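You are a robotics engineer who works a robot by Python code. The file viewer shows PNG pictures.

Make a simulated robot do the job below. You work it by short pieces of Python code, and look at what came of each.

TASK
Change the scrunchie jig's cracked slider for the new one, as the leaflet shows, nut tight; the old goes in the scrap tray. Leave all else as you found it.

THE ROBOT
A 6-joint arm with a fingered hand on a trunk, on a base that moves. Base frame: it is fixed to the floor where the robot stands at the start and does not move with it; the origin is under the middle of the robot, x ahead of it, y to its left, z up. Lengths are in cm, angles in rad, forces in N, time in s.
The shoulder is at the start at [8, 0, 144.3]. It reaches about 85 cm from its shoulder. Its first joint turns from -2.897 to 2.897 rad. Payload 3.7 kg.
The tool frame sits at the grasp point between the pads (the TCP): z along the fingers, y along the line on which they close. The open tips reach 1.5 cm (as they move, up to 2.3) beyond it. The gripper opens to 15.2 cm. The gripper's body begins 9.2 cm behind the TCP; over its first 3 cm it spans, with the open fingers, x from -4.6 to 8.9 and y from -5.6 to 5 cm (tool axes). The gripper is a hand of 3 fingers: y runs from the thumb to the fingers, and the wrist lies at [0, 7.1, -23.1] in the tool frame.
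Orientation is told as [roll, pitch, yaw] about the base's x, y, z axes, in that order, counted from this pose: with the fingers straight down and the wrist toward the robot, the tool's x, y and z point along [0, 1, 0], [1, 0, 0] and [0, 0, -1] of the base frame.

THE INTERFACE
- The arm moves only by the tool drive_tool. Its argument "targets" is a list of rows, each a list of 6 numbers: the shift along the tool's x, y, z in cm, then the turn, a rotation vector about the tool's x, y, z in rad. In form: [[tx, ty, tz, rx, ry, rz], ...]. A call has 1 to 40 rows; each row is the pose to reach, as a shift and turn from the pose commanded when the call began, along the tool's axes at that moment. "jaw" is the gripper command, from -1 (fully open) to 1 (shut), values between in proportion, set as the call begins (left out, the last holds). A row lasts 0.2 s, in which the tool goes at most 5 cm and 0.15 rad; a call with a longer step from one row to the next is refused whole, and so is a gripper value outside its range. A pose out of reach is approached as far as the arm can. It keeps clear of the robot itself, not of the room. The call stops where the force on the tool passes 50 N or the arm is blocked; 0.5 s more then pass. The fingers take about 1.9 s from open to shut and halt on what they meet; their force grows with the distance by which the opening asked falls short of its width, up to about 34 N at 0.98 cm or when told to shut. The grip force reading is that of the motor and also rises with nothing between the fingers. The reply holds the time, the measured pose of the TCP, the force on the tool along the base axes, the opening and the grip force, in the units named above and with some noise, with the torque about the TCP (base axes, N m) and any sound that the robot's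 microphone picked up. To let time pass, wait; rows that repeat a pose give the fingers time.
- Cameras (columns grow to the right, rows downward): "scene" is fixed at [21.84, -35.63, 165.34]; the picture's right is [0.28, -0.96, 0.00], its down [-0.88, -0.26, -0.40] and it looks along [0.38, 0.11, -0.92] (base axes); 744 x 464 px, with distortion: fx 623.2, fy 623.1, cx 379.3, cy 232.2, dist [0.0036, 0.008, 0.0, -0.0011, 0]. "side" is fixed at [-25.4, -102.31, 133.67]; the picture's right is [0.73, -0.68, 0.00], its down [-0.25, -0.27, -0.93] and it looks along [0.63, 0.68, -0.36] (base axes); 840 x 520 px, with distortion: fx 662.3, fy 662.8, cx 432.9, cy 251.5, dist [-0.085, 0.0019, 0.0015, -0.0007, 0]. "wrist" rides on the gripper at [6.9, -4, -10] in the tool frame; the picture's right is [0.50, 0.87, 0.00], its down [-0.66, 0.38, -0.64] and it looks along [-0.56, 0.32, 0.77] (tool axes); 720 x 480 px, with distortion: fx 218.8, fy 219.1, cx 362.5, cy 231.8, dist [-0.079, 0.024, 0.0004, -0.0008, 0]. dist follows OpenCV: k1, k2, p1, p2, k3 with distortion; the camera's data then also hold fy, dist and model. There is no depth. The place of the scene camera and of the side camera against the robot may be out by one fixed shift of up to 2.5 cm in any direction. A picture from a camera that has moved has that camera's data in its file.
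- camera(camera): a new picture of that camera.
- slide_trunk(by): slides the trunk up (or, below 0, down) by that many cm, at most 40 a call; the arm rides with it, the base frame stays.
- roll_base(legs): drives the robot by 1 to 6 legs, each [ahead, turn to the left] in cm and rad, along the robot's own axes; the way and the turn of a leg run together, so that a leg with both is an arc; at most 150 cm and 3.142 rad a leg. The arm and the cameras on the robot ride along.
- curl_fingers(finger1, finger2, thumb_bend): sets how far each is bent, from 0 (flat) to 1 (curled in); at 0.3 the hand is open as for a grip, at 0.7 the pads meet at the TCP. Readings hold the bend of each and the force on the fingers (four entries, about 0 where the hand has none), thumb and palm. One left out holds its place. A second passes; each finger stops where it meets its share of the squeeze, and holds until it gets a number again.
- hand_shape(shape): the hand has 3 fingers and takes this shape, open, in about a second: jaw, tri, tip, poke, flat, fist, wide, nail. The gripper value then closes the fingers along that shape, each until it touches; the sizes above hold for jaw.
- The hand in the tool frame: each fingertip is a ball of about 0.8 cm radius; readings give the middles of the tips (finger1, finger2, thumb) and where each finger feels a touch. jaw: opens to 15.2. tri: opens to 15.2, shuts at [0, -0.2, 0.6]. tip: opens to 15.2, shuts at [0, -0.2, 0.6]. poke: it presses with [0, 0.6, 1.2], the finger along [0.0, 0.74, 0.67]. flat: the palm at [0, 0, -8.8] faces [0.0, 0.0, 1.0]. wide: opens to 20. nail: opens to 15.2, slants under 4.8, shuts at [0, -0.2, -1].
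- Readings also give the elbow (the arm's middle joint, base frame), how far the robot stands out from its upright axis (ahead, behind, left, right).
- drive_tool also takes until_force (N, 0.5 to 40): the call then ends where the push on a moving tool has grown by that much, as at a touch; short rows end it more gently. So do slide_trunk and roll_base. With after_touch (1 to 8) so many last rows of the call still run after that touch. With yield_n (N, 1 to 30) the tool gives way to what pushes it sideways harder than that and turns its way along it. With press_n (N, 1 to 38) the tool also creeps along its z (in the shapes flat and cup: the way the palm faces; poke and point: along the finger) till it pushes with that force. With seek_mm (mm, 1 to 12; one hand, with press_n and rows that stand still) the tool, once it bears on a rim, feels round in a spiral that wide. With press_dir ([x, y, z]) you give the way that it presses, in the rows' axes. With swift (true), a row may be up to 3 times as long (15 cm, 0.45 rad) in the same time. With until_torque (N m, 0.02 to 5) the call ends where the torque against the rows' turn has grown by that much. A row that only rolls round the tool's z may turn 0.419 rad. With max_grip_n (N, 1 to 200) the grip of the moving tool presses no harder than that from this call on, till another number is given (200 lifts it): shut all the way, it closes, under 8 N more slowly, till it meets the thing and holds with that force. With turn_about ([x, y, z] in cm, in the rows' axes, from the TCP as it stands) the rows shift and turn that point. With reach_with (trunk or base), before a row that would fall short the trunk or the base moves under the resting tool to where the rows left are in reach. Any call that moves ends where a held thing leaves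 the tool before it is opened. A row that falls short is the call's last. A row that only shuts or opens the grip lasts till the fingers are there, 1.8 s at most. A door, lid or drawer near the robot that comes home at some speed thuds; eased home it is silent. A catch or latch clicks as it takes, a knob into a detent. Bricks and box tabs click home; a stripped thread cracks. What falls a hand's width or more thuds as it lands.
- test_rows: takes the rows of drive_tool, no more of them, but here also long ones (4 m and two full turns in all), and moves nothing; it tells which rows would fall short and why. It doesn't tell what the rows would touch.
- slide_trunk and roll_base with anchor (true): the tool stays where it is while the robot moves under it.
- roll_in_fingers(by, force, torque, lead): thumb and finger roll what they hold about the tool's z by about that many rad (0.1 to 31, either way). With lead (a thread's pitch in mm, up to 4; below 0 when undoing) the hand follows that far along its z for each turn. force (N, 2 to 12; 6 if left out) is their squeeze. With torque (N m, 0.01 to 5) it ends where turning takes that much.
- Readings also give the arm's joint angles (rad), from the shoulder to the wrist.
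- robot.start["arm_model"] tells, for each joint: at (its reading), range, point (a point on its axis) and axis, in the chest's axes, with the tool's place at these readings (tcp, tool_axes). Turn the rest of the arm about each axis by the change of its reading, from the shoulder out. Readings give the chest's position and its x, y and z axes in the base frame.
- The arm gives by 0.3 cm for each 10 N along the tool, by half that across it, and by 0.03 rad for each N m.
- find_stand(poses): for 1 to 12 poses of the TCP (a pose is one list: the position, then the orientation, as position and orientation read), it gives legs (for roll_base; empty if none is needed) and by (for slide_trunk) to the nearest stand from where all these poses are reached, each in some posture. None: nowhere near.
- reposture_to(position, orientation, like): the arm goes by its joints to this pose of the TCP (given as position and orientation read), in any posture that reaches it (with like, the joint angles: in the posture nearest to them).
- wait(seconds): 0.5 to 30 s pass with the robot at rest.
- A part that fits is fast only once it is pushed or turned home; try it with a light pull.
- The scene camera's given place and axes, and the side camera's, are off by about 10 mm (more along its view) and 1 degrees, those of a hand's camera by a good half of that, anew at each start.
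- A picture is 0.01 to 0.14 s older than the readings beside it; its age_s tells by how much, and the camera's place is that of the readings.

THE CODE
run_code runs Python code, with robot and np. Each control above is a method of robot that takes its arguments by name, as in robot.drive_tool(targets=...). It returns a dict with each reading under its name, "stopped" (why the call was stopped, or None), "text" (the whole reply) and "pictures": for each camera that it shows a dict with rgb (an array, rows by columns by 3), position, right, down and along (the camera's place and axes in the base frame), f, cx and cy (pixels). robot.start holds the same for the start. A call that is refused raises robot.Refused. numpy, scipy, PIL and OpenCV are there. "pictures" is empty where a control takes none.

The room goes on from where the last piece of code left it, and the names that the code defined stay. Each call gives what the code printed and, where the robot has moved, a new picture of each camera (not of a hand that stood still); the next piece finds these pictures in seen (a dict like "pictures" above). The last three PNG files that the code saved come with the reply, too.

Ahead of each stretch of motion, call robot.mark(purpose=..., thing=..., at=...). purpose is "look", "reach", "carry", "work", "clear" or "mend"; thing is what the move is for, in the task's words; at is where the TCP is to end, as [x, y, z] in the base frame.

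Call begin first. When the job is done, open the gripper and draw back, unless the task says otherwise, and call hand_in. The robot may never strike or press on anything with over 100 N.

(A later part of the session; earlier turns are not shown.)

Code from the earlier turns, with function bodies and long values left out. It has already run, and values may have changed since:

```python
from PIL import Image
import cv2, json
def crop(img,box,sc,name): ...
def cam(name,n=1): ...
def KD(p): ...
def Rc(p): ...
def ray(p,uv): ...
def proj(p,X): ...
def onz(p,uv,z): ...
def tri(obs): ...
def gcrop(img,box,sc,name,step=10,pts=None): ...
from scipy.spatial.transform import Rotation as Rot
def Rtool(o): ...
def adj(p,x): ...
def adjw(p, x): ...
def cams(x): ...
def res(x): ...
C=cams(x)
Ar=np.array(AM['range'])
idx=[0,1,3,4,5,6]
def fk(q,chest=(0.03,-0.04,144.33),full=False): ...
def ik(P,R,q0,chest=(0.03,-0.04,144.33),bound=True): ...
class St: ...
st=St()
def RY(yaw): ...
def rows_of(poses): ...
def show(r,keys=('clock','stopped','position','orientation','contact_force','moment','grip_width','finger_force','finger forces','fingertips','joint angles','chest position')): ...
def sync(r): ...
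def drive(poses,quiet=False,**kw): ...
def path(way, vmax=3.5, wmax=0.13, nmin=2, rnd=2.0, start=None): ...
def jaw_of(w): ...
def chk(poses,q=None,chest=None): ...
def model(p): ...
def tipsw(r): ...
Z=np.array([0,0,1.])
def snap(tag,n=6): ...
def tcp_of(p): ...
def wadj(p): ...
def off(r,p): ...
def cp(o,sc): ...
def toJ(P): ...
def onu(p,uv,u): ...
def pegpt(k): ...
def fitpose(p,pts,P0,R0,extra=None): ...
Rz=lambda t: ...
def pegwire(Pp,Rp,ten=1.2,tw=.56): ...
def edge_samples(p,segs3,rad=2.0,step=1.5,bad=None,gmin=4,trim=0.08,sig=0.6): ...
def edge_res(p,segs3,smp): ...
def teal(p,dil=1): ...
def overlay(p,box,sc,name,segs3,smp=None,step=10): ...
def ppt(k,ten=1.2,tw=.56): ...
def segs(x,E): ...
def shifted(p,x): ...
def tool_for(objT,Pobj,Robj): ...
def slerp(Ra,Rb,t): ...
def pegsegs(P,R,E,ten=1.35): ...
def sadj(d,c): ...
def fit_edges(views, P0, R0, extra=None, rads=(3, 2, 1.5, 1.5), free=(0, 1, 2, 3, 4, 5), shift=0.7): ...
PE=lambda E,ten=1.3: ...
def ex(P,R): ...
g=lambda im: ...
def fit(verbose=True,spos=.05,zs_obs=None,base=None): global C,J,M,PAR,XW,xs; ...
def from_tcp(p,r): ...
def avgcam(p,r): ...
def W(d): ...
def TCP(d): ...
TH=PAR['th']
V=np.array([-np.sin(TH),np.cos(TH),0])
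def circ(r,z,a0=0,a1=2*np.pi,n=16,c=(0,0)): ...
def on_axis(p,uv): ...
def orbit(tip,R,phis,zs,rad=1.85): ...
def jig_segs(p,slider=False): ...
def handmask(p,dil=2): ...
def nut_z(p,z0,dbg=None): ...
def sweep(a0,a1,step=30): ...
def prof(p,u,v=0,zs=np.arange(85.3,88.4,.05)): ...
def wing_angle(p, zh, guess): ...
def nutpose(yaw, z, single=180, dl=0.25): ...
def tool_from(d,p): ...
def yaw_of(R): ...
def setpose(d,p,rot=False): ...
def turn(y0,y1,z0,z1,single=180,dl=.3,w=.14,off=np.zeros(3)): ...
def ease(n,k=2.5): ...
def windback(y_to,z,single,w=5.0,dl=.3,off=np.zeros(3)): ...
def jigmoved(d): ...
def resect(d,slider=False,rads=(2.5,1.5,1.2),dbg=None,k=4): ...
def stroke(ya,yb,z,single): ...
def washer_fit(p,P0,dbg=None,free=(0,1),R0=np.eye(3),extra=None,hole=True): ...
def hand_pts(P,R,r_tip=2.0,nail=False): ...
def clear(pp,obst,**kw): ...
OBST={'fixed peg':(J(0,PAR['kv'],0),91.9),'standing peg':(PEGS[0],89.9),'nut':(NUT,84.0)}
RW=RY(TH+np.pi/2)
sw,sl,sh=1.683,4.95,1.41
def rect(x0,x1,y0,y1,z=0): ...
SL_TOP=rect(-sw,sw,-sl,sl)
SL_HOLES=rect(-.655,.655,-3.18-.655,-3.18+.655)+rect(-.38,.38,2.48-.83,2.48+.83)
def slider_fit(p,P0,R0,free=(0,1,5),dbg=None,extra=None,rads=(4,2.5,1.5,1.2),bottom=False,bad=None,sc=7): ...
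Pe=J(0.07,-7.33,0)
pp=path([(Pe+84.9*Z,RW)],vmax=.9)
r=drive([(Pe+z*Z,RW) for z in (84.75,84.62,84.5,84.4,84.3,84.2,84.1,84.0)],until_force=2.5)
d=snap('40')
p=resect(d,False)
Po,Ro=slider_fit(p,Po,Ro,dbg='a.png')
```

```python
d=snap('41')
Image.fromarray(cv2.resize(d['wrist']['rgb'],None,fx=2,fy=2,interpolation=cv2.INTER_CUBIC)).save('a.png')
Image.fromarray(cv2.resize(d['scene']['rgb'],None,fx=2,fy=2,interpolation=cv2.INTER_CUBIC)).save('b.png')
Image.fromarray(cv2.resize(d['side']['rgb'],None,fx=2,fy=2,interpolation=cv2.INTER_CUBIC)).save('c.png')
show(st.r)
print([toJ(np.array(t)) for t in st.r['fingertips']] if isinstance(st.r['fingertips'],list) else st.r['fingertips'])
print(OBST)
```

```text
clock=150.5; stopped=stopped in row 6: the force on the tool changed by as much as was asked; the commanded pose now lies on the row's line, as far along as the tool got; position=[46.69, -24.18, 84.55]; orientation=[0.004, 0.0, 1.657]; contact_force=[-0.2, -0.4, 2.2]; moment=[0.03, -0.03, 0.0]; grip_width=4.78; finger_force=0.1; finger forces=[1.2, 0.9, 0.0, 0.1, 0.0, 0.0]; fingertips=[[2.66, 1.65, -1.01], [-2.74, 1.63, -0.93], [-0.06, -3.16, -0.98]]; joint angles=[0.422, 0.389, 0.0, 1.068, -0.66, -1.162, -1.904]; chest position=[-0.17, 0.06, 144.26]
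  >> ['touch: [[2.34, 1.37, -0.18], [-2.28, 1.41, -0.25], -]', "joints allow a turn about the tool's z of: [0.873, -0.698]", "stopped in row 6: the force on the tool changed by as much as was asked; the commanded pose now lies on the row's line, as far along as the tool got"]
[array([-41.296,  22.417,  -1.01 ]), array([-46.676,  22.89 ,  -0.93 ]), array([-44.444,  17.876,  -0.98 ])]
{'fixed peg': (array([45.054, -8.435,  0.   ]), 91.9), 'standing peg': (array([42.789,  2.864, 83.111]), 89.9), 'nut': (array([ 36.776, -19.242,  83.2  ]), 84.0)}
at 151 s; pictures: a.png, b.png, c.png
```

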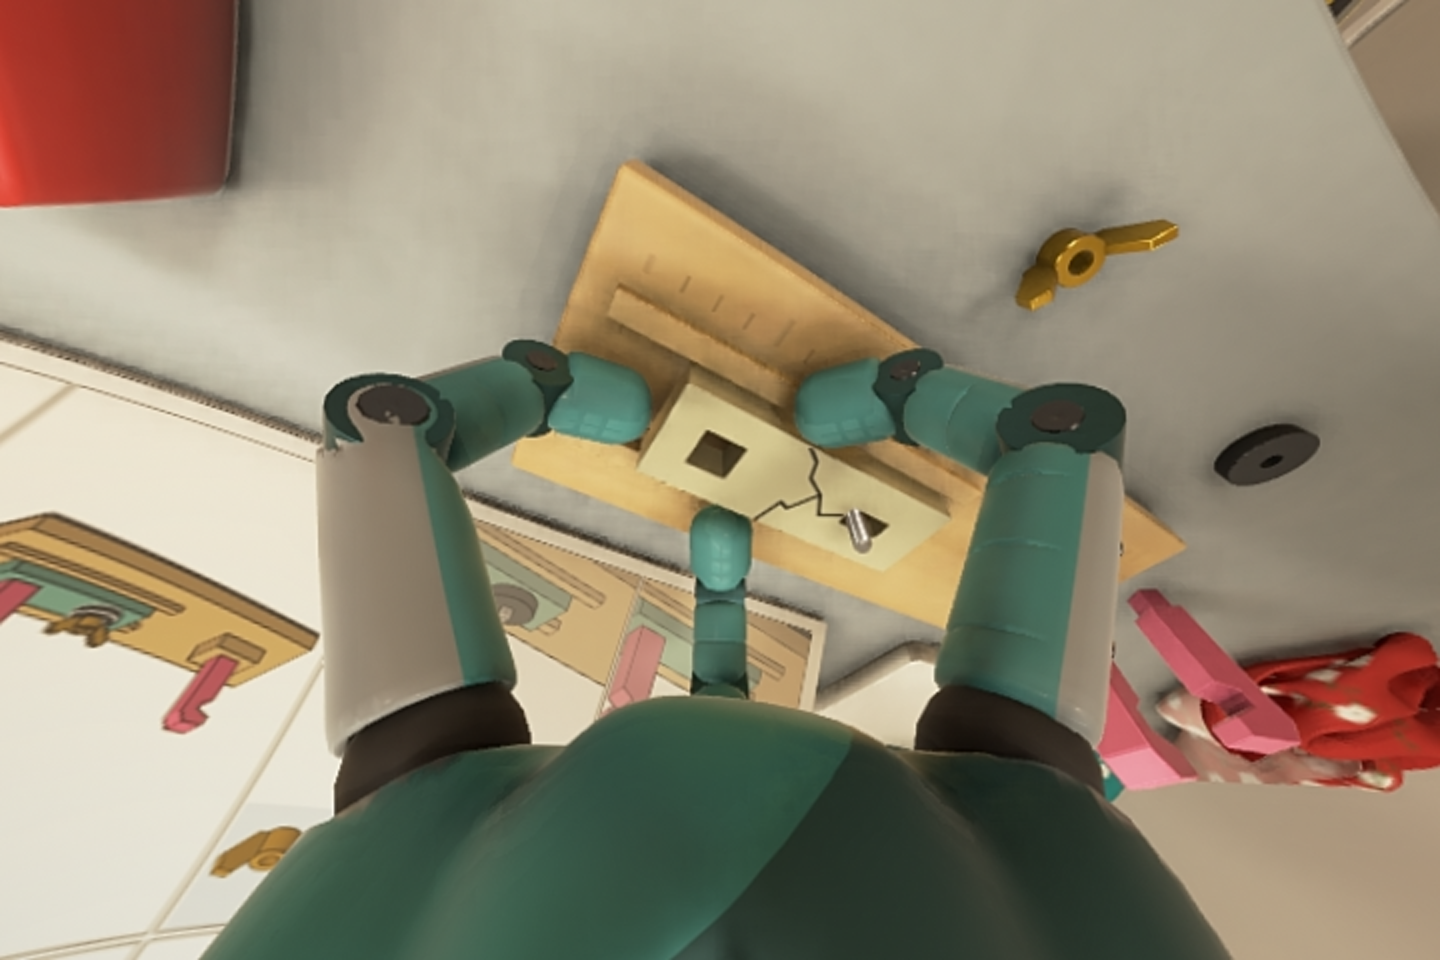

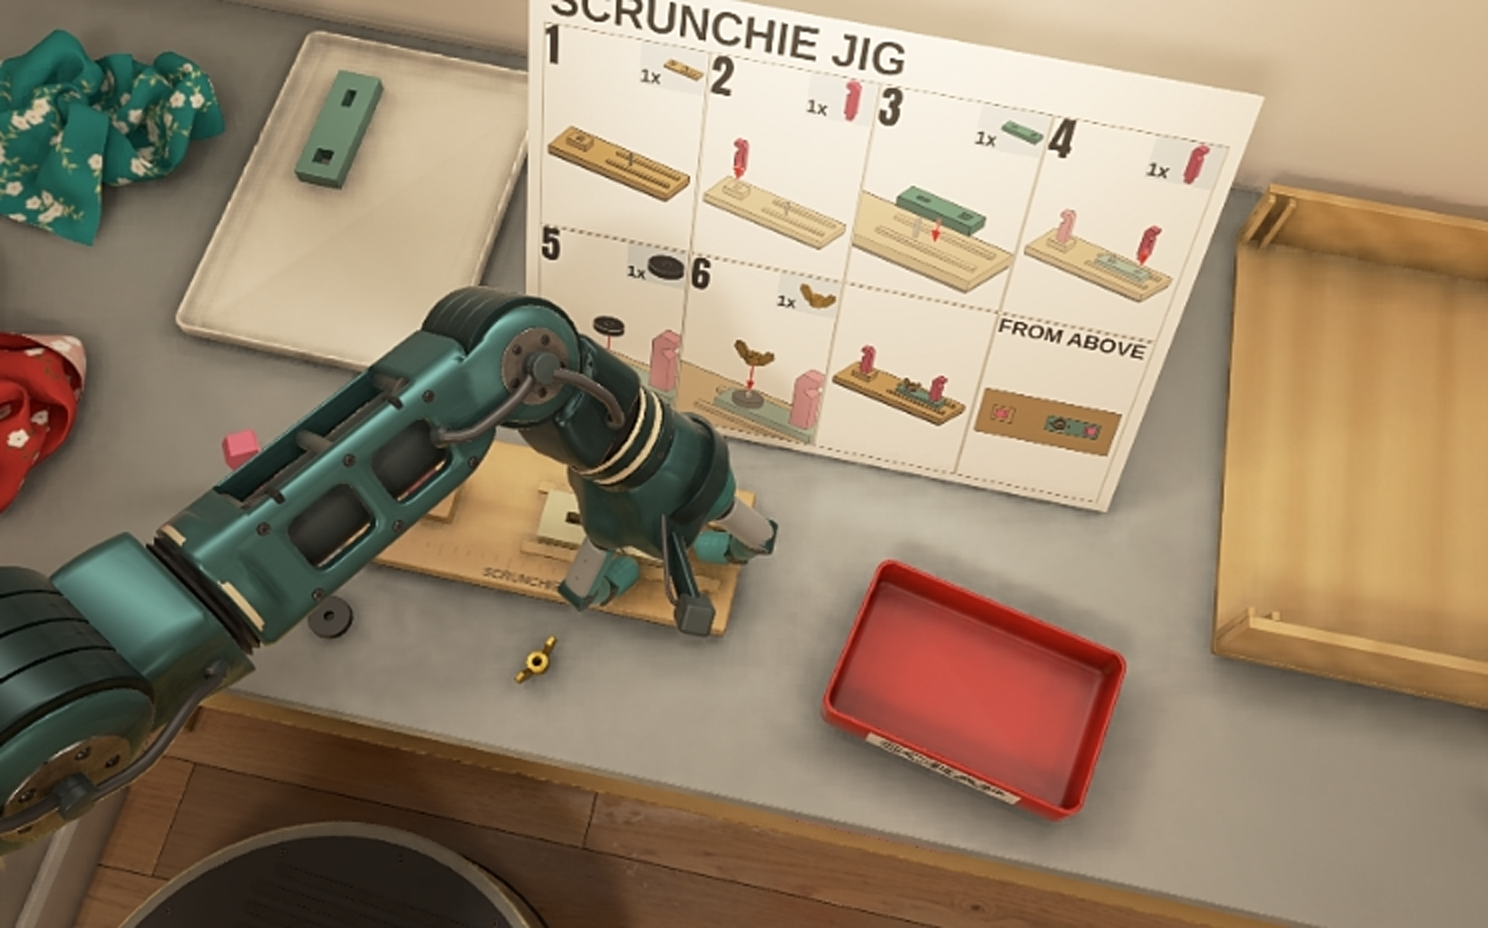

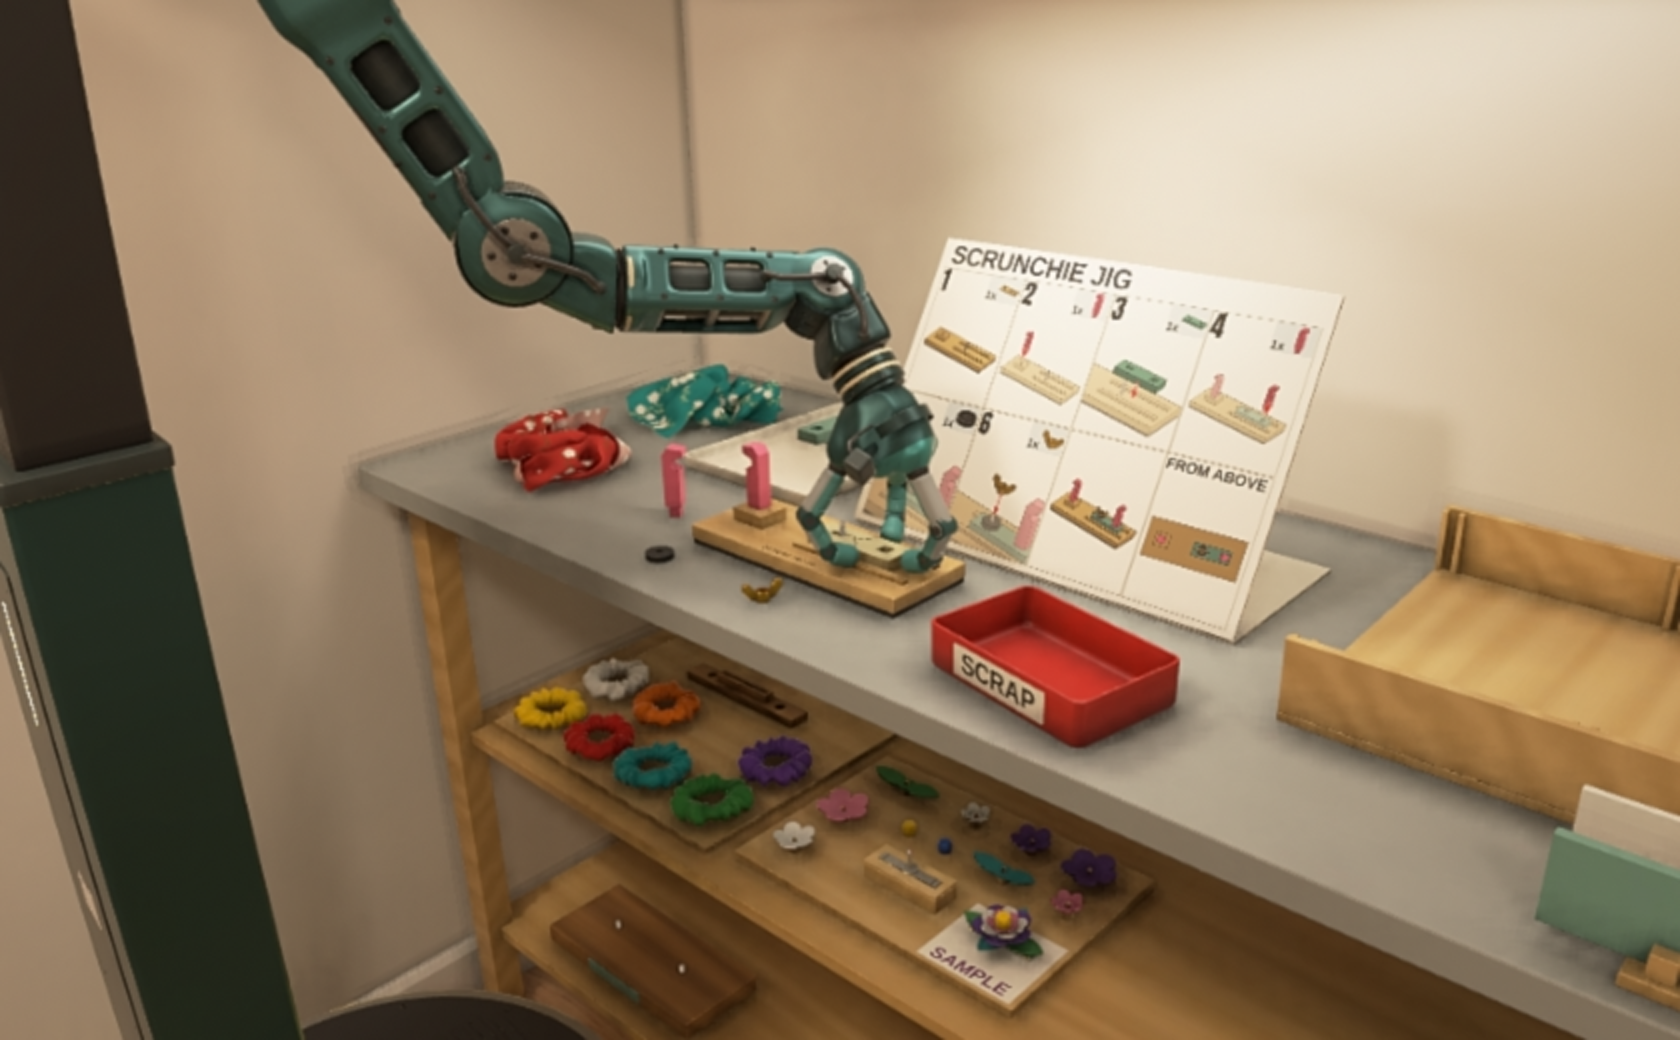

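```python
robot.mark(purpose='reach',thing='cracked slider',at=[float(x) for x in st.P])
r=drive([(st.P,st.R)]*5,press_n=2,jaw=1,max_grip_n=6)
print(toJ(st.P))
d=snap('42')
gcrop(d['wrist']['rgb'],(220,130,520,330),4.5,'a.png',20)
gcrop(d['side']['rgb'],(380,230,500,310),10,'b.png',20)
```

```text
clock=152.3; stopped=None; position=[46.68, -24.36, 84.51]; orientation=[0.004, 0.0, 1.657]; contact_force=[-0.4, 0.0, 2.8]; moment=[0.06, 0.02, 0.03]; grip_width=3.92; finger_force=6.0; finger forces=[6.6, 5.7, 0.0, 0.0, 3.5, 0.1]; fingertips=[[2.38, 1.35, -0.98], [-2.33, 1.47, -1.04], [-0.05, -2.69, -1.04]]; joint angles=[0.424, 0.389, 0.0, 1.065, -0.66, -1.161, -1.902]; chest position=[-0.19, 0.07, 144.27]
  >> ['mean force: [-0.21, 0.01, 1.34]', 'touch: [[1.87, 1.39, -0.55], [-1.76, 1.41, -0.51], [0.0, -2.06, -0.99]]', "joints allow a turn about the tool's z of: [0.873, -0.698]"]
[ 0.166 -7.502 84.51 ]
at 152 s; pictures: scene, wrist, side, a.png, b.png
```

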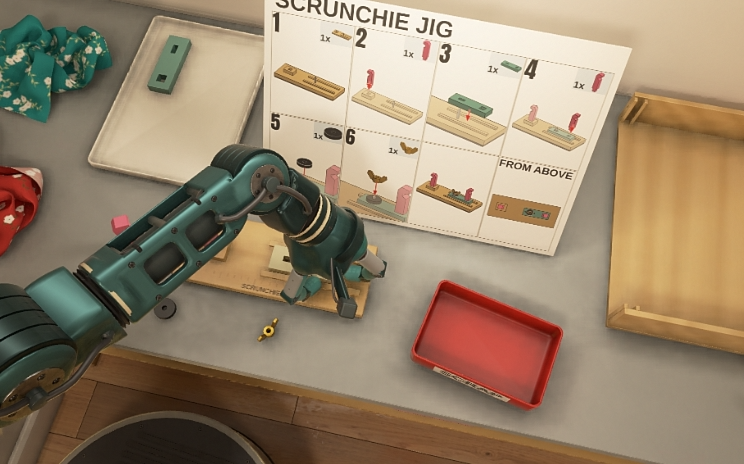

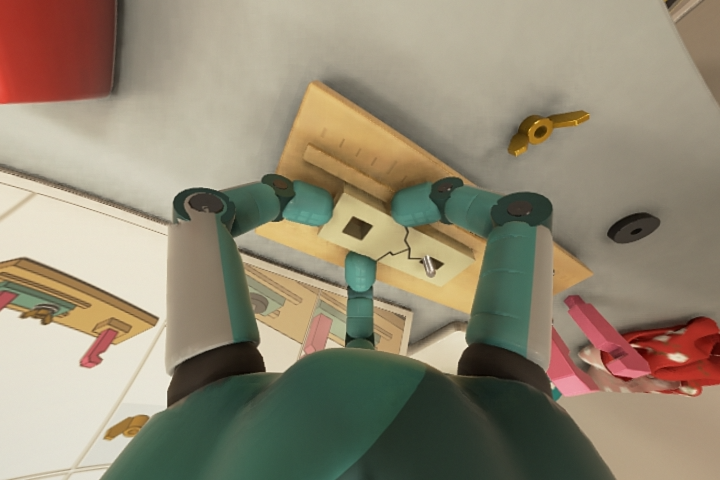

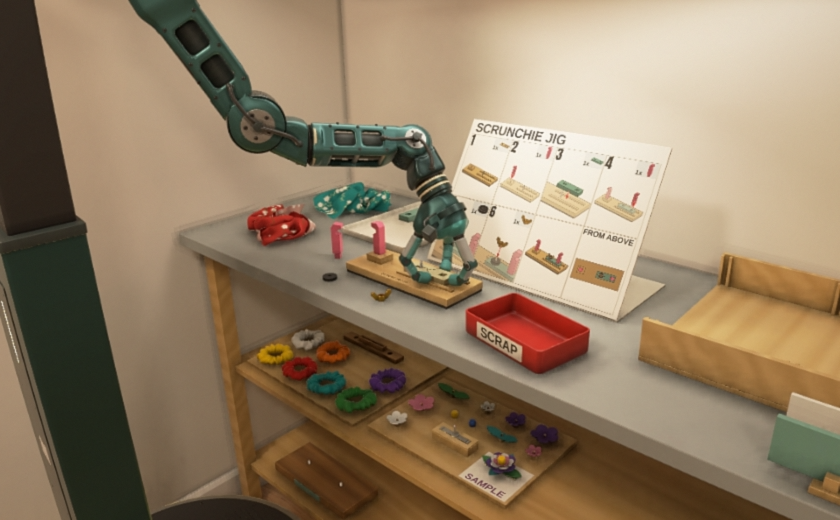

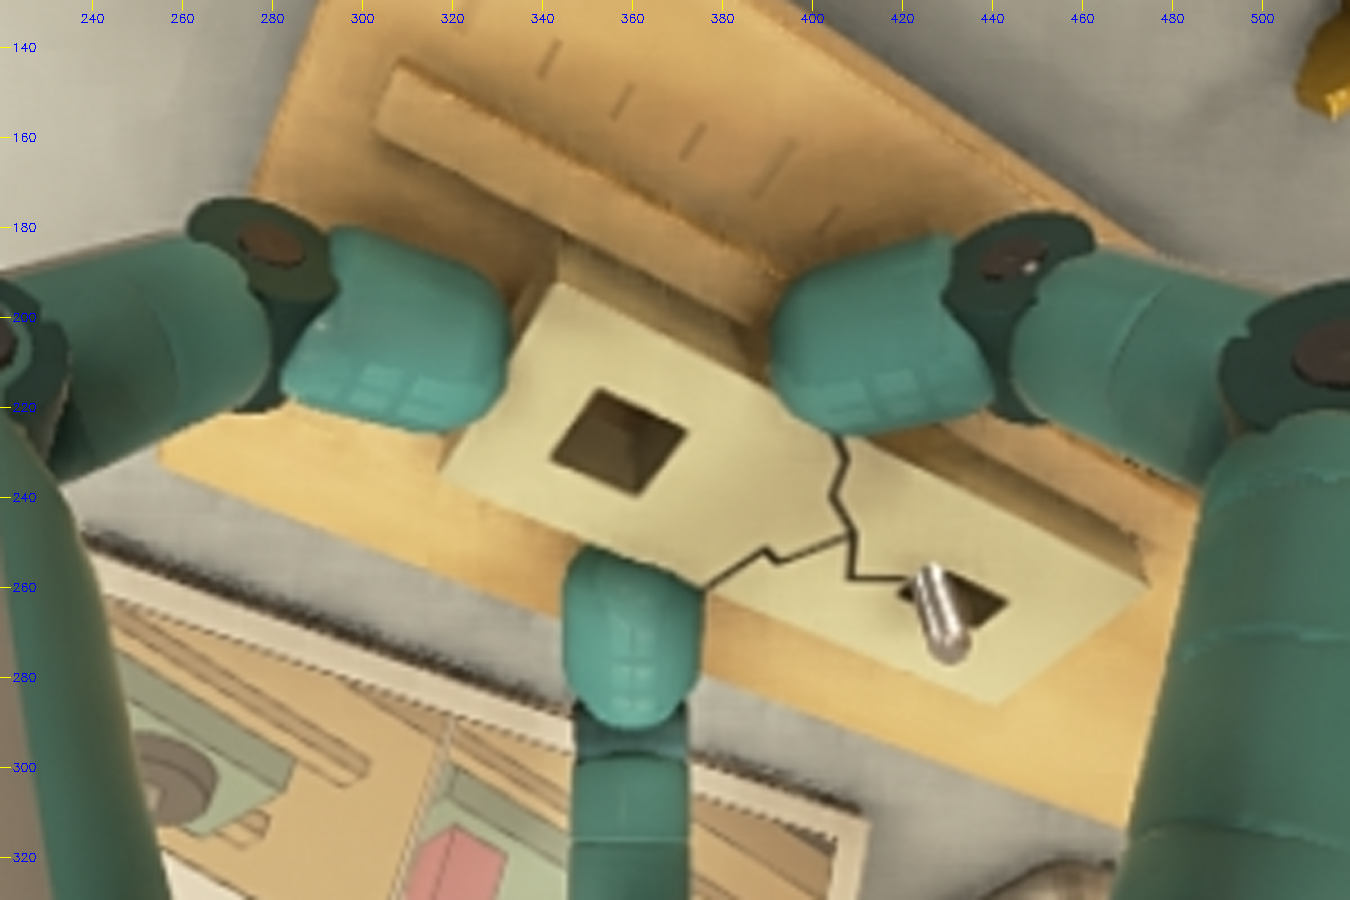

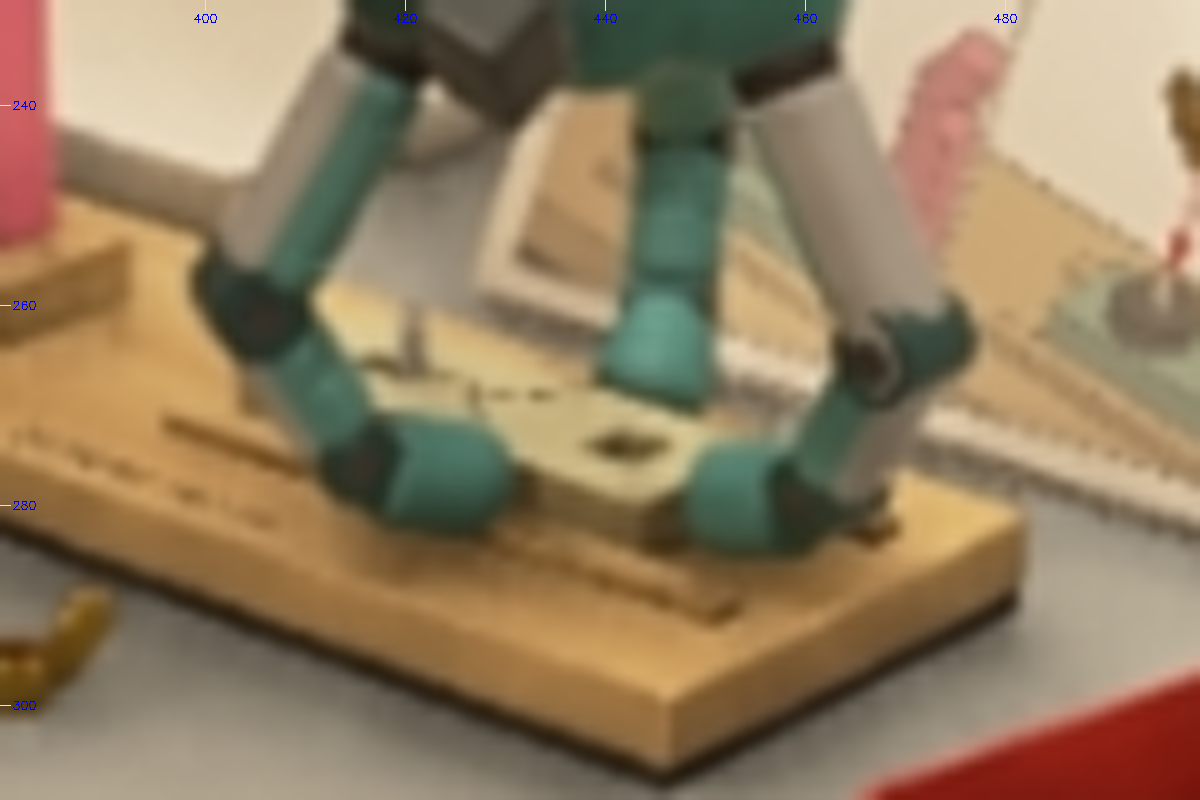

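```python
P0=st.P.copy()
robot.mark(purpose='carry',thing='cracked slider',at=[float(x) for x in P0-0.25*V+4.0*Z])
pp=[(P0-0.15*V+0.15*Z,RW),(P0-0.25*V+0.6*Z,RW)]+[(P0-0.25*V+z*Z,RW) for z in (1.3,2.1,2.9,3.6,4.0)]
r=drive(pp)
d=snap('43')
gcrop(d['wrist']['rgb'],(220,130,520,330),4.5,'a.png',20)
gcrop(d['side']['rgb'],(380,210,500,310),10,'b.png',20)
jigmoved(d)
```

```text
clock=154.0; stopped=None; position=[46.66, -24.4, 88.43]; orientation=[-0.006, -0.002, 1.669]; contact_force=[0.1, 0.3, -0.6]; moment=[-0.02, -0.01, 0.0]; grip_width=3.89; finger_force=5.8; finger forces=[4.5, 4.6, 0.1, 0.1, 2.8, 0.0]; fingertips=[[2.38, 1.35, -0.98], [-2.33, 1.47, -1.04], [0.0, -2.66, -1.06]]; joint angles=[0.431, 0.361, 0.0, 1.265, -0.614, -1.283, -2.021]; chest position=[-0.15, 0.05, 144.26]
  >> ['touch: [[1.69, 1.5, -0.56], [-1.69, 1.44, -0.58], [0.03, -2.04, -1.09]]', "joints allow a turn about the tool's z of: [1.396, -0.698]"]
[0.01 0.24] [2.1  0.99]
at 154 s; pictures: scene, wrist, side, a.png, b.png
```

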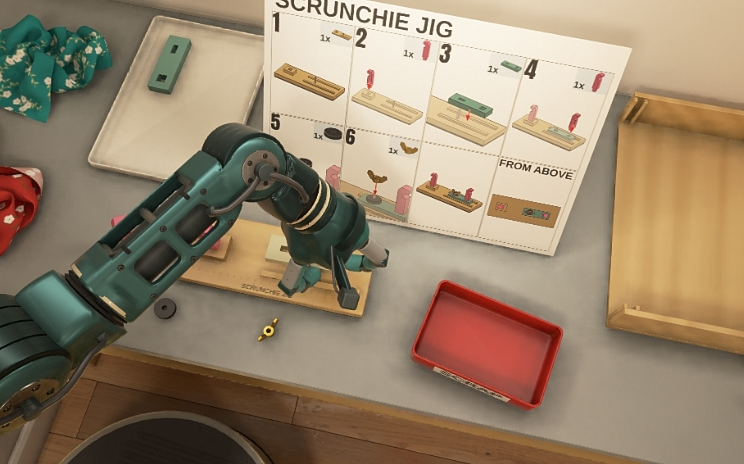

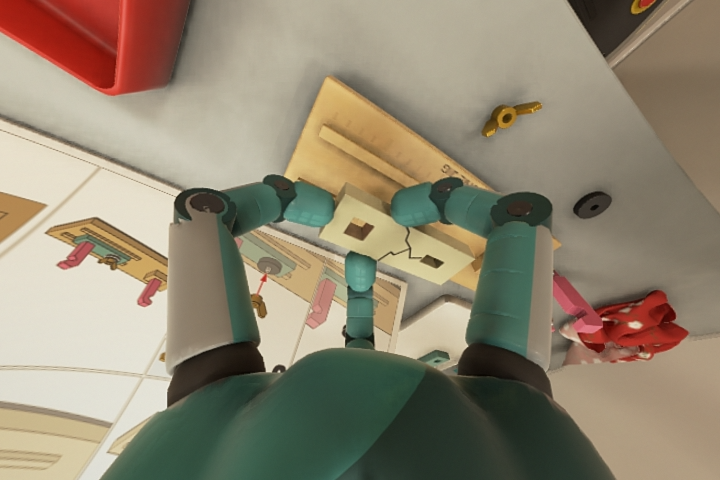

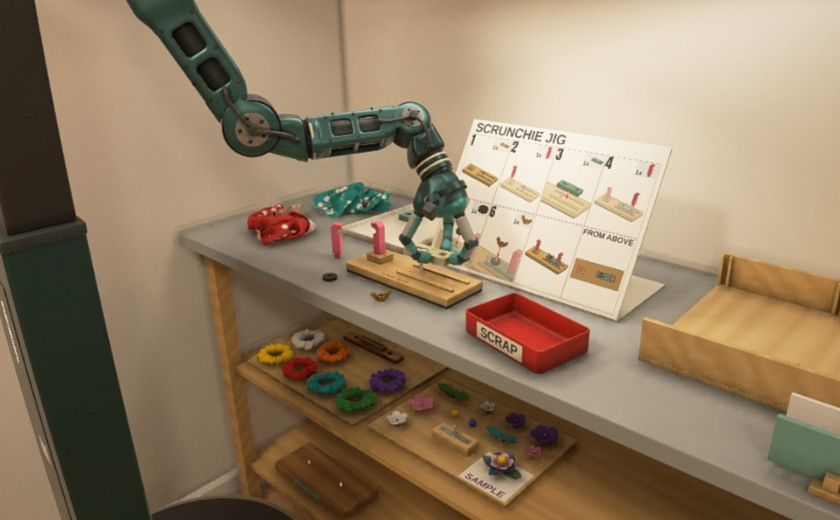

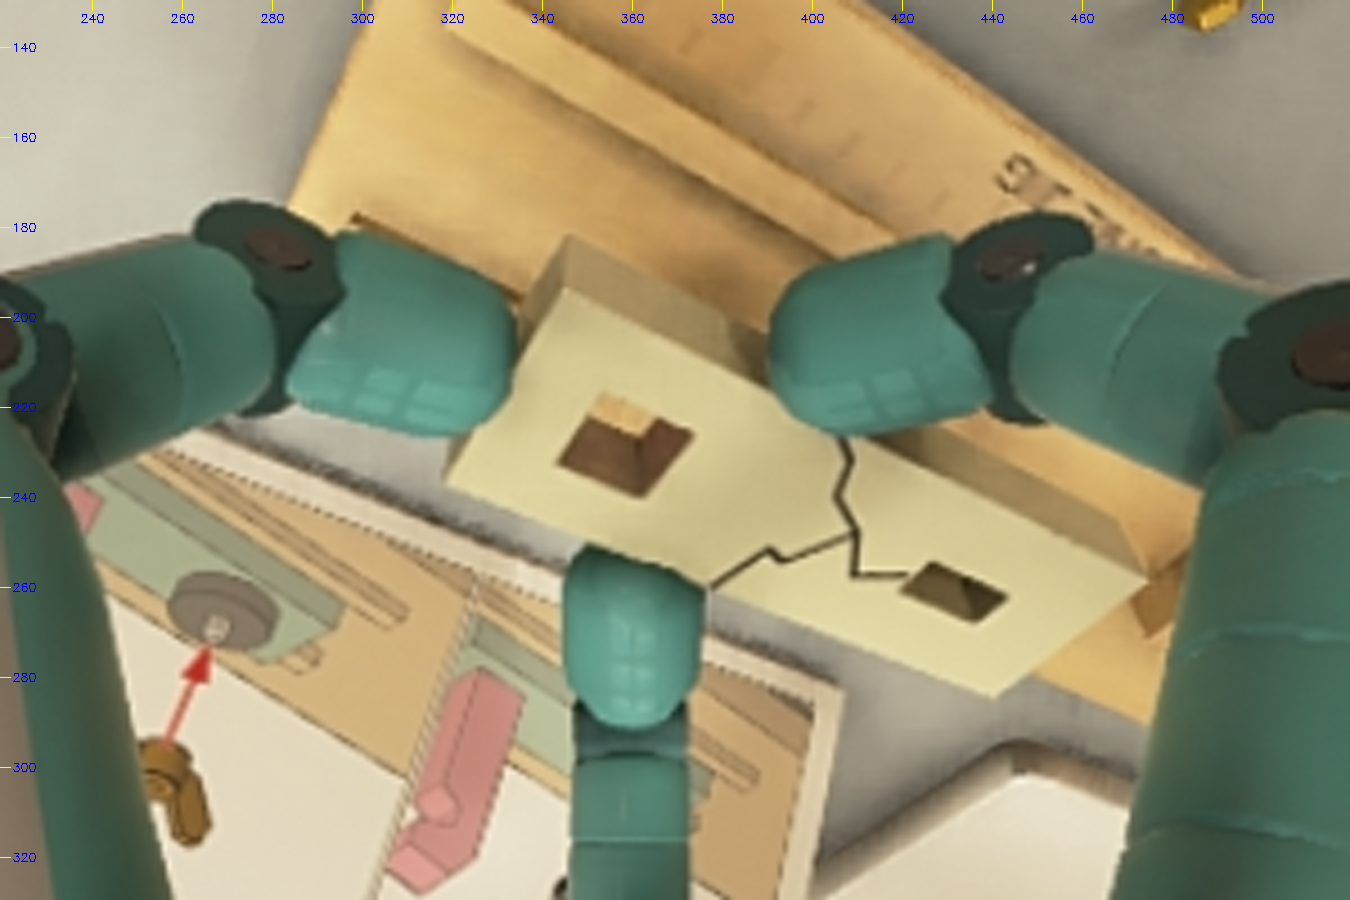

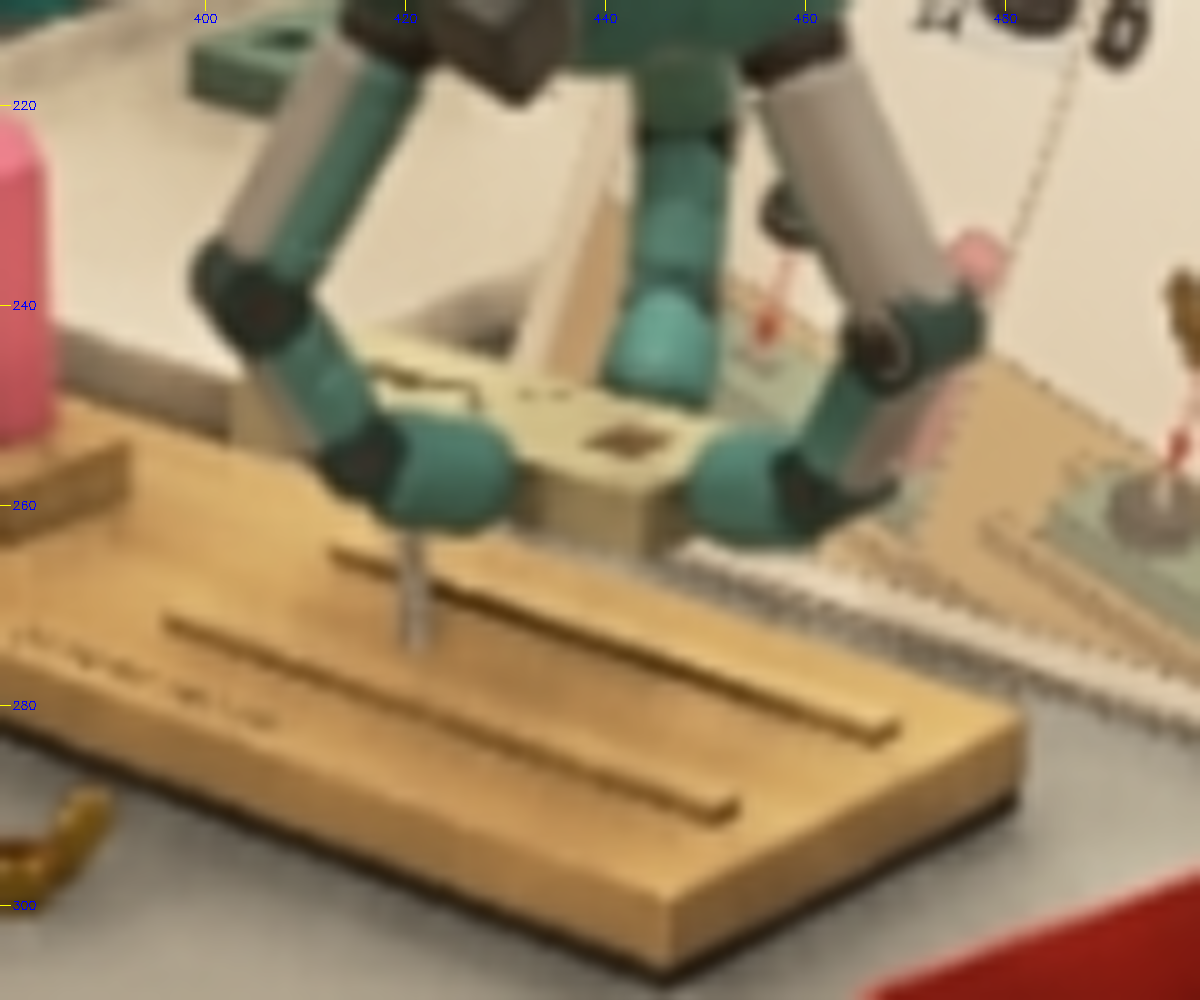

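```python
RT=RY(np.radians(55)); PT=np.array([41.47,-47.48,88.3])
pp=path([(st.P+np.array([-1.2,-5,1.5]),slerp(RW,RT,.2)),(PT+np.array([.8,3.5,1.8]),slerp(RW,RT,.9)),(PT,RT)],vmax=3.0,wmax=.1)
print(len(pp),clear(pp,OBST,nail=True,r_tip=2.7))
chk([pp[len(pp)//2],pp[-1],(PT-4*Z,RT)])
t=robot.test_rows(targets=rows_of(pp));print(t['text'])
```

```text
11 {'fixed peg': 12.3, 'standing peg': 23.1, 'nut': 7.0, 'leaflet': 7.3}
[ 43.74  -37.447  90.059] [0.    0.    1.254] [ 0.68   0.642  0.835 -0.681 -1.268 -1.794] 0.0
[ 41.47 -47.48  88.3 ] [0.   0.   0.96] [ 0.842  0.925  0.236 -0.783 -1.054 -1.434] 3.71
[ 41.47 -47.48  84.3 ] [0.   0.   0.96] [ 0.846  0.867  0.236 -0.812 -0.986 -1.374] 5.56
would fall short: row 8, 9, 10, 11 (row 8: the arm is stretched; short by 0.4 cm and 0.017 rad; the last pose is in reach with the trunk moved by -10.0 cm; with reach_with the robot looks for a place from which the rows are in reach)
fingertips at the last pose, as now bent (base frame): [[40.4, -44.8, 89.2], [44.3, -47.5, 89.3], [40.1, -49.5, 89.3]]
at 154 s; pictures: scene, wrist, side
```

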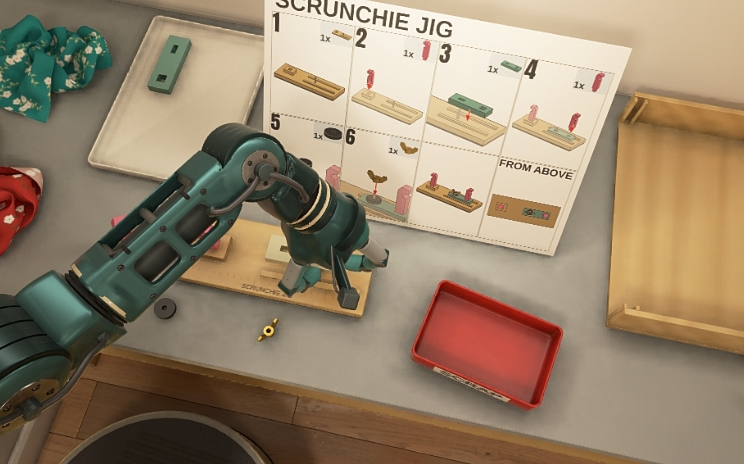

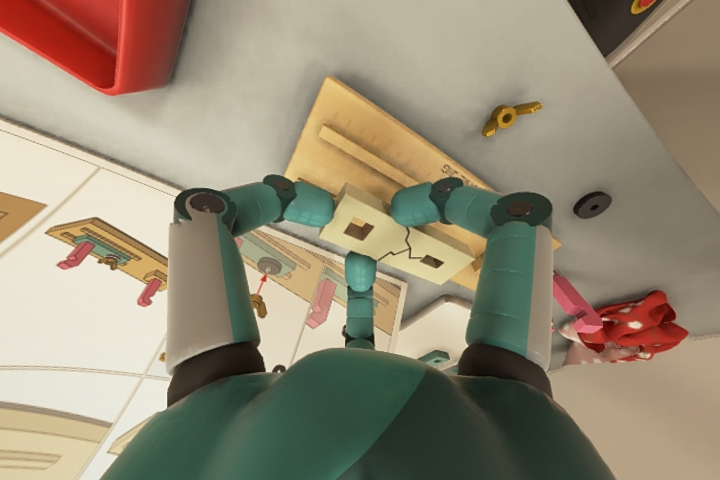

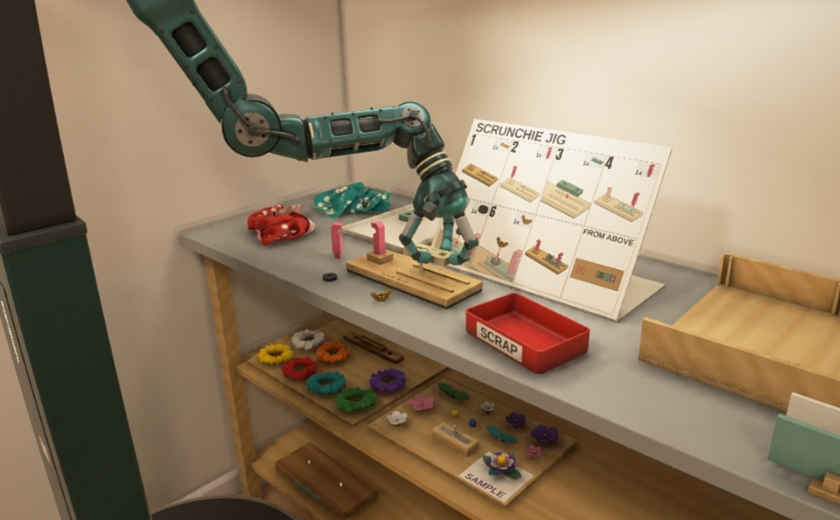

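```python
q0=np.array(st.r['joint angles']);ch=np.array(st.r['chest position'])
print(Ar[idx], st.r['trunk travel left (down, up)'])
for yaw,P in ((55,(41.47,-47.48,84.5)),(85,(42.8,-47.6,85.0)),(100,(43.3,-47.6,84.8)),(115,(44.15,-47.7,84.5))):
    for dz in (0,-5,-10,-15,-20):
        q,e=ik(np.array(P),RY(np.radians(yaw)),q0,ch+[0,0,dz]);pts=fk(q,ch+[0,0,dz],True)[2]
        print(yaw,dz,q[idx],round(e,2),pts[2].round(0))
print('new slider')
for yaw,P in ((64.6,(68.8,10.3,82.3)),(124.6,(68.8,10.3,82.3)),(4.6,(68.8,10.3,82.3)),(-115.4,(68.8,10.3,82.3))):
    for dz in (-10,-15,-20,-25,-30):
        best=None
        for qq in (q0,np.array([-.2,1,0,.6,.6,-1.3,1.9])):
            q,e=ik(np.array(P),RY(np.radians(yaw)),qq,ch+[0,0,dz])
            if best is None or e<best[1]-1e-3: best=(q,e)
        q,e=best;pts=fk(q,ch+[0,0,dz],True)[2]
        print(yaw,dz,q[idx],round(e,2),pts[2].round(0))
```

```text
[[-2.862  2.862]
 [-1.152  2.164]
 [ 0.035  2.566]
 [-2.862  2.862]
 [-2.007  0.96 ]
 [-3.002  3.002]] [-80.3, 3.7]
55 0 [ 0.846  0.87   0.236 -0.811 -0.989 -1.377] 5.46 [ 27. -21. 125.]
55 -5 [ 0.841  0.943  0.236 -0.774 -1.075 -1.451] 3.2 [ 28. -22. 122.]
55 -10 [ 0.838  1.021  0.236 -0.744 -1.165 -1.523] 1.26 [ 29. -23. 119.]
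55 -15 [ 0.837  0.995  0.476 -0.697 -1.35  -1.681] 0.0 [ 28. -23. 114.]
55 -20 [ 0.837  0.952  0.761 -0.677 -1.537 -1.835] 0.0 [ 28. -22. 107.]
85 0 [ 0.857  0.862  0.236 -0.797 -0.675 -1.807] 3.76 [ 26. -21. 125.]
85 -5 [ 0.854  0.938  0.236 -0.723 -0.763 -1.905] 1.42 [ 27. -22. 122.]
85 -10 [ 0.852  0.884  0.541 -0.589 -0.987 -2.114] 0.0 [ 27. -21. 115.]
85 -15 [ 0.852  0.832  0.84  -0.521 -1.197 -2.261] 0.0 [ 26. -21. 109.]
85 -20 [ 0.852  0.845  1.003 -0.495 -1.351 -2.351] 0.0 [ 26. -21. 104.]
100 0 [ 0.876  0.854  0.236 -0.683 -0.513 -2.114] 3.33 [ 26. -21. 124.]
100 -5 [ 0.873  0.931  0.236 -0.592 -0.607 -2.222] 0.91 [ 27. -23. 122.]
100 -10 [ 0.872  0.823  0.66  -0.423 -0.9   -2.452] 0.0 [ 25. -21. 114.]
100 -15 [ 0.872  0.793  0.913 -0.368 -1.106 -2.553] 0.0 [ 25. -20. 108.]
100 -20 [ 0.872  0.812  1.065 -0.344 -1.267 -2.618] 0.0 [ 25. -21. 103.]
115 0 [ 0.895  0.849  0.236 -0.407 -0.381 -2.577] 3.46 [ 25. -22. 124.]
115 -5 [ 0.893  0.926  0.236 -0.332 -0.485 -2.66 ] 1.01 [ 26. -23. 122.]
115 -10 [ 0.893  0.823  0.648 -0.216 -0.8   -2.803] 0.0 [ 25. -21. 114.]
115 -15 [ 0.893  0.79   0.908 -0.181 -1.021 -2.86 ] 0.0 [ 25. -21. 108.]
115 -20 [ 0.893  0.807  1.063 -0.166 -1.192 -2.893] 0.0 [ 25. -21. 103.]
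new slider
64.6 -10 [-0.249  1.038  0.236 -0.516 -1.567 -0.791] 9.09 [ 38.   8. 120.]
64.6 -15 [-0.251  1.109  0.236 -0.52  -1.656 -0.833] 7.55 [ 39.   8. 117.]
64.6 -20 [-0.253  1.183  0.236 -0.528 -1.743 -0.875] 6.3 [ 40.   8. 115.]
64.6 -25 [-0.254  1.258  0.236 -0.54  -1.826 -0.919] 5.33 [ 40.   8. 112.]
64.6 -30 [-0.254  1.335  0.236 -0.555 -1.904 -0.965] 4.67 [ 41.   9. 110.]
124.6 -10 [-0.269  0.999  0.236 -0.763 -1.031 -1.563] 4.25 [ 37.   8. 119.]
124.6 -15 [-0.272  1.076  0.236 -0.731 -1.117 -1.633] 2.52 [ 38.   9. 116.]
124.6 -20 [-0.274  1.156  0.236 -0.706 -1.202 -1.7  ] 1.12 [ 39.   9. 114.]
124.6 -25 [-0.275  1.237  0.236 -0.686 -1.285 -1.763] 0.04 [ 40.   9. 111.]
124.6 -30 [-0.275  1.168  0.582 -0.655 -1.503 -1.939] 0.0 [ 39.   9. 104.]
4.6 -10 [-0.158  1.055  0.236  0.052 -1.765  0.074] 10.99 [ 39.   5. 120.]
4.6 -15 [-0.158  1.125  0.236  0.053 -1.861  0.079] 9.53 [ 40.   5. 118.]
4.6 -20 [-0.158  1.197  0.236  0.055 -1.956  0.084] 8.34 [ 40.   5. 115.]
4.6 -25 [-0.158  1.292  0.18   0.057 -2.007  0.087] 7.45 [ 41.   5. 113.]
4.6 -30 [-0.158  1.417  0.056  0.057 -2.007  0.088] 7.03 [ 42.   5. 112.]
-115.4 -10 [-0.071  0.993  0.235 -2.388  0.927 -1.434] 3.47 [ 38.   2. 119.]
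-115.4 -15 [-0.068  1.072  0.236  0.713 -1.014  1.783] 1.71 [ 39.   2. 116.]
-115.4 -20 [-0.067  1.153  0.236  0.679 -1.102  1.853] 0.28 [ 40.   2. 114.]
-115.4 -25 [-0.066  1.073  0.605  0.615 -1.339  2.04 ] 0.0 [ 39.   2. 106.]
-115.4 -30 [-0.066  1.092  0.752  0.599 -1.476  2.136] 0.0 [ 40.   2. 102.]
at 154 s; pictures: none, as the robot has not moved
```

```python
qn=np.array([.5,.9,0,.6,0,-1.8,0])
yawp=np.degrees(TH)+90-120
print(yawp)
for dz in (-6,-8,-9,-10,-11,-12,-13,-14,-16):
    out=[]
    for z in (84.3,86,88,90):
        q,e=ik(J(0.05,-7.9,z),RY(np.radians(yawp)),qn,ch+[0,0,dz],bound=False)
        out.append(f"z{z}: J3={q[3]:.2f} J5={q[5]:.2f} e={e:.2f}")
    print(dz,out)
for dz in (-10,-14,-16,-18):
    q,e=ik(st.P,st.R,q0,ch+[0,0,dz],bound=False);print(dz,q[idx],e,fk(q,ch+[0,0,dz],True)[2][2])
```

```text
-24.762998082816495
-6 ['z84.3: J3=0.24 J5=-1.86 e=0.53', 'z86: J3=0.38 J5=-1.98 e=0.00', 'z88: J3=0.62 J5=-2.14 e=0.00', 'z90: J3=0.75 J5=-2.25 e=0.00']
-8 ['z84.3: J3=0.44 J5=-2.01 e=0.00', 'z86: J3=0.62 J5=-2.14 e=0.00', 'z88: J3=0.75 J5=-2.25 e=0.00', 'z90: J3=0.85 J5=-2.33 e=0.00']
-9 ['z84.3: J3=0.56 J5=-2.10 e=0.00', 'z86: J3=0.69 J5=-2.20 e=0.00', 'z88: J3=0.81 J5=-2.29 e=0.00', 'z90: J3=0.89 J5=-2.37 e=0.00']
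-10 ['z84.3: J3=0.64 J5=-2.16 e=0.00', 'z86: J3=0.75 J5=-2.25 e=0.00', 'z88: J3=0.85 J5=-2.33 e=0.00', 'z90: J3=0.93 J5=-2.41 e=0.00']
-11 ['z84.3: J3=0.71 J5=-2.21 e=0.00', 'z86: J3=0.81 J5=-2.29 e=0.00', 'z88: J3=0.89 J5=-2.37 e=0.00', 'z90: J3=0.97 J5=-2.45 e=0.00']
-12 ['z84.3: J3=0.77 J5=-2.26 e=0.00', 'z86: J3=0.85 J5=-2.33 e=0.00', 'z88: J3=0.93 J5=-2.41 e=0.00', 'z90: J3=1.00 J5=-2.48 e=0.00']
-13 ['z84.3: J3=0.82 J5=-2.30 e=0.00', 'z86: J3=0.89 J5=-2.37 e=0.00', 'z88: J3=0.97 J5=-2.45 e=0.00', 'z90: J3=1.03 J5=-2.52 e=0.00']
-14 ['z84.3: J3=0.87 J5=-2.35 e=0.00', 'z86: J3=0.93 J5=-2.41 e=0.00', 'z88: J3=1.00 J5=-2.48 e=0.00', 'z90: J3=1.06 J5=-2.55 e=0.00']
-16 ['z84.3: J3=0.94 J5=-2.42 e=0.00', 'z86: J3=1.00 J5=-2.48 e=0.00', 'z88: J3=1.06 J5=-2.55 e=0.00', 'z90: J3=1.10 J5=-2.61 e=0.00']
-10 [ 0.433  0.406  1.577 -0.59  -1.583 -2.225] 1.7768464192720865e-10 [ 23.011  -6.936 104.296]
-14 [ 0.433  0.446  1.67  -0.595 -1.694 -2.3  ] 2.0351785177234733e-14 [ 24.091  -7.435 100.991]
-16 [ 0.433  0.471  1.71  -0.601 -1.747 -2.337] 6.91771661559795e-14 [24.757 -7.743 99.452]
-18 [ 0.433  0.5    1.744 -0.608 -1.799 -2.373] 1.3294623535715912e-13 [25.495 -8.084 97.994]
at 154 s; pictures: none, as the robot has not moved
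```

```python
RT=RY(np.radians(114)); PT=np.array([44.15,-47.7,94.5])
pp=path([(st.P+np.array([-.6,-6,3.5]),slerp(RW,RT,.25)),(PT,RT)],vmax=3.0,wmax=.1,rnd=4)
print(len(pp),clear(pp,OBST,nail=True,r_tip=2.7))
chk([pp[len(pp)//2],pp[-1]])
t=robot.test_rows(targets=rows_of(pp));print(t['text'])
if 'would fall short' not in t['text']:
    robot.mark(purpose='carry',thing='cracked slider',at=[44.15,-47.7,84.7])
    r=drive(pp)
    d=snap('44')
    Image.fromarray(cv2.resize(d['wrist']['rgb'],None,fx=2,fy=2,interpolation=cv2.INTER_CUBIC)).save('a.png')
    jigmoved(d)
```

```text
11 {'fixed peg': 12.3, 'standing peg': 23.3, 'nut': 7.2, 'leaflet': 7.4}
[ 45.366 -37.059  92.95 ] [0.    0.    1.837] [ 0.705  0.534  1.144 -0.417 -1.11  -2.464] 0.0
[ 44.15 -47.7   94.5 ] [0.   0.   1.99] [ 0.891  0.826  0.644 -0.233 -0.802 -2.776] 0.0
every row is in reach
fingertips at the last pose, as now bent (base frame): [[41.4, -47.2, 95.4], [45.8, -45.2, 95.5], [45.3, -49.9, 95.6]]
clock=156.7; stopped=None; position=[43.98, -47.68, 94.49]; orientation=[-0.006, 0.005, 1.992]; contact_force=[0.0, 0.3, -0.6]; moment=[0.01, 0.0, 0.02]; grip_width=3.88; finger_force=6.3; finger forces=[5.5, 5.5, 0.1, 0.0, 1.8, 0.0]; fingertips=[[2.38, 1.35, -0.98], [-2.33, 1.47, -1.04], [-0.08, -2.72, -0.97]]; joint angles=[0.894, 0.799, 0.0, 0.696, -0.222, -0.817, -2.791]; chest position=[-0.16, -0.0, 144.26]
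  >> ['touch: [[1.7, 1.55, -0.49], [-1.69, 1.52, -0.61], [0.03, -1.99, -0.99]]', "joints allow a turn about the tool's z of: [0.349, 0.0]"]
[ 0.34 -0.23] [12.18 11.44]
at 157 s; pictures: scene, wrist, side, a.png
```

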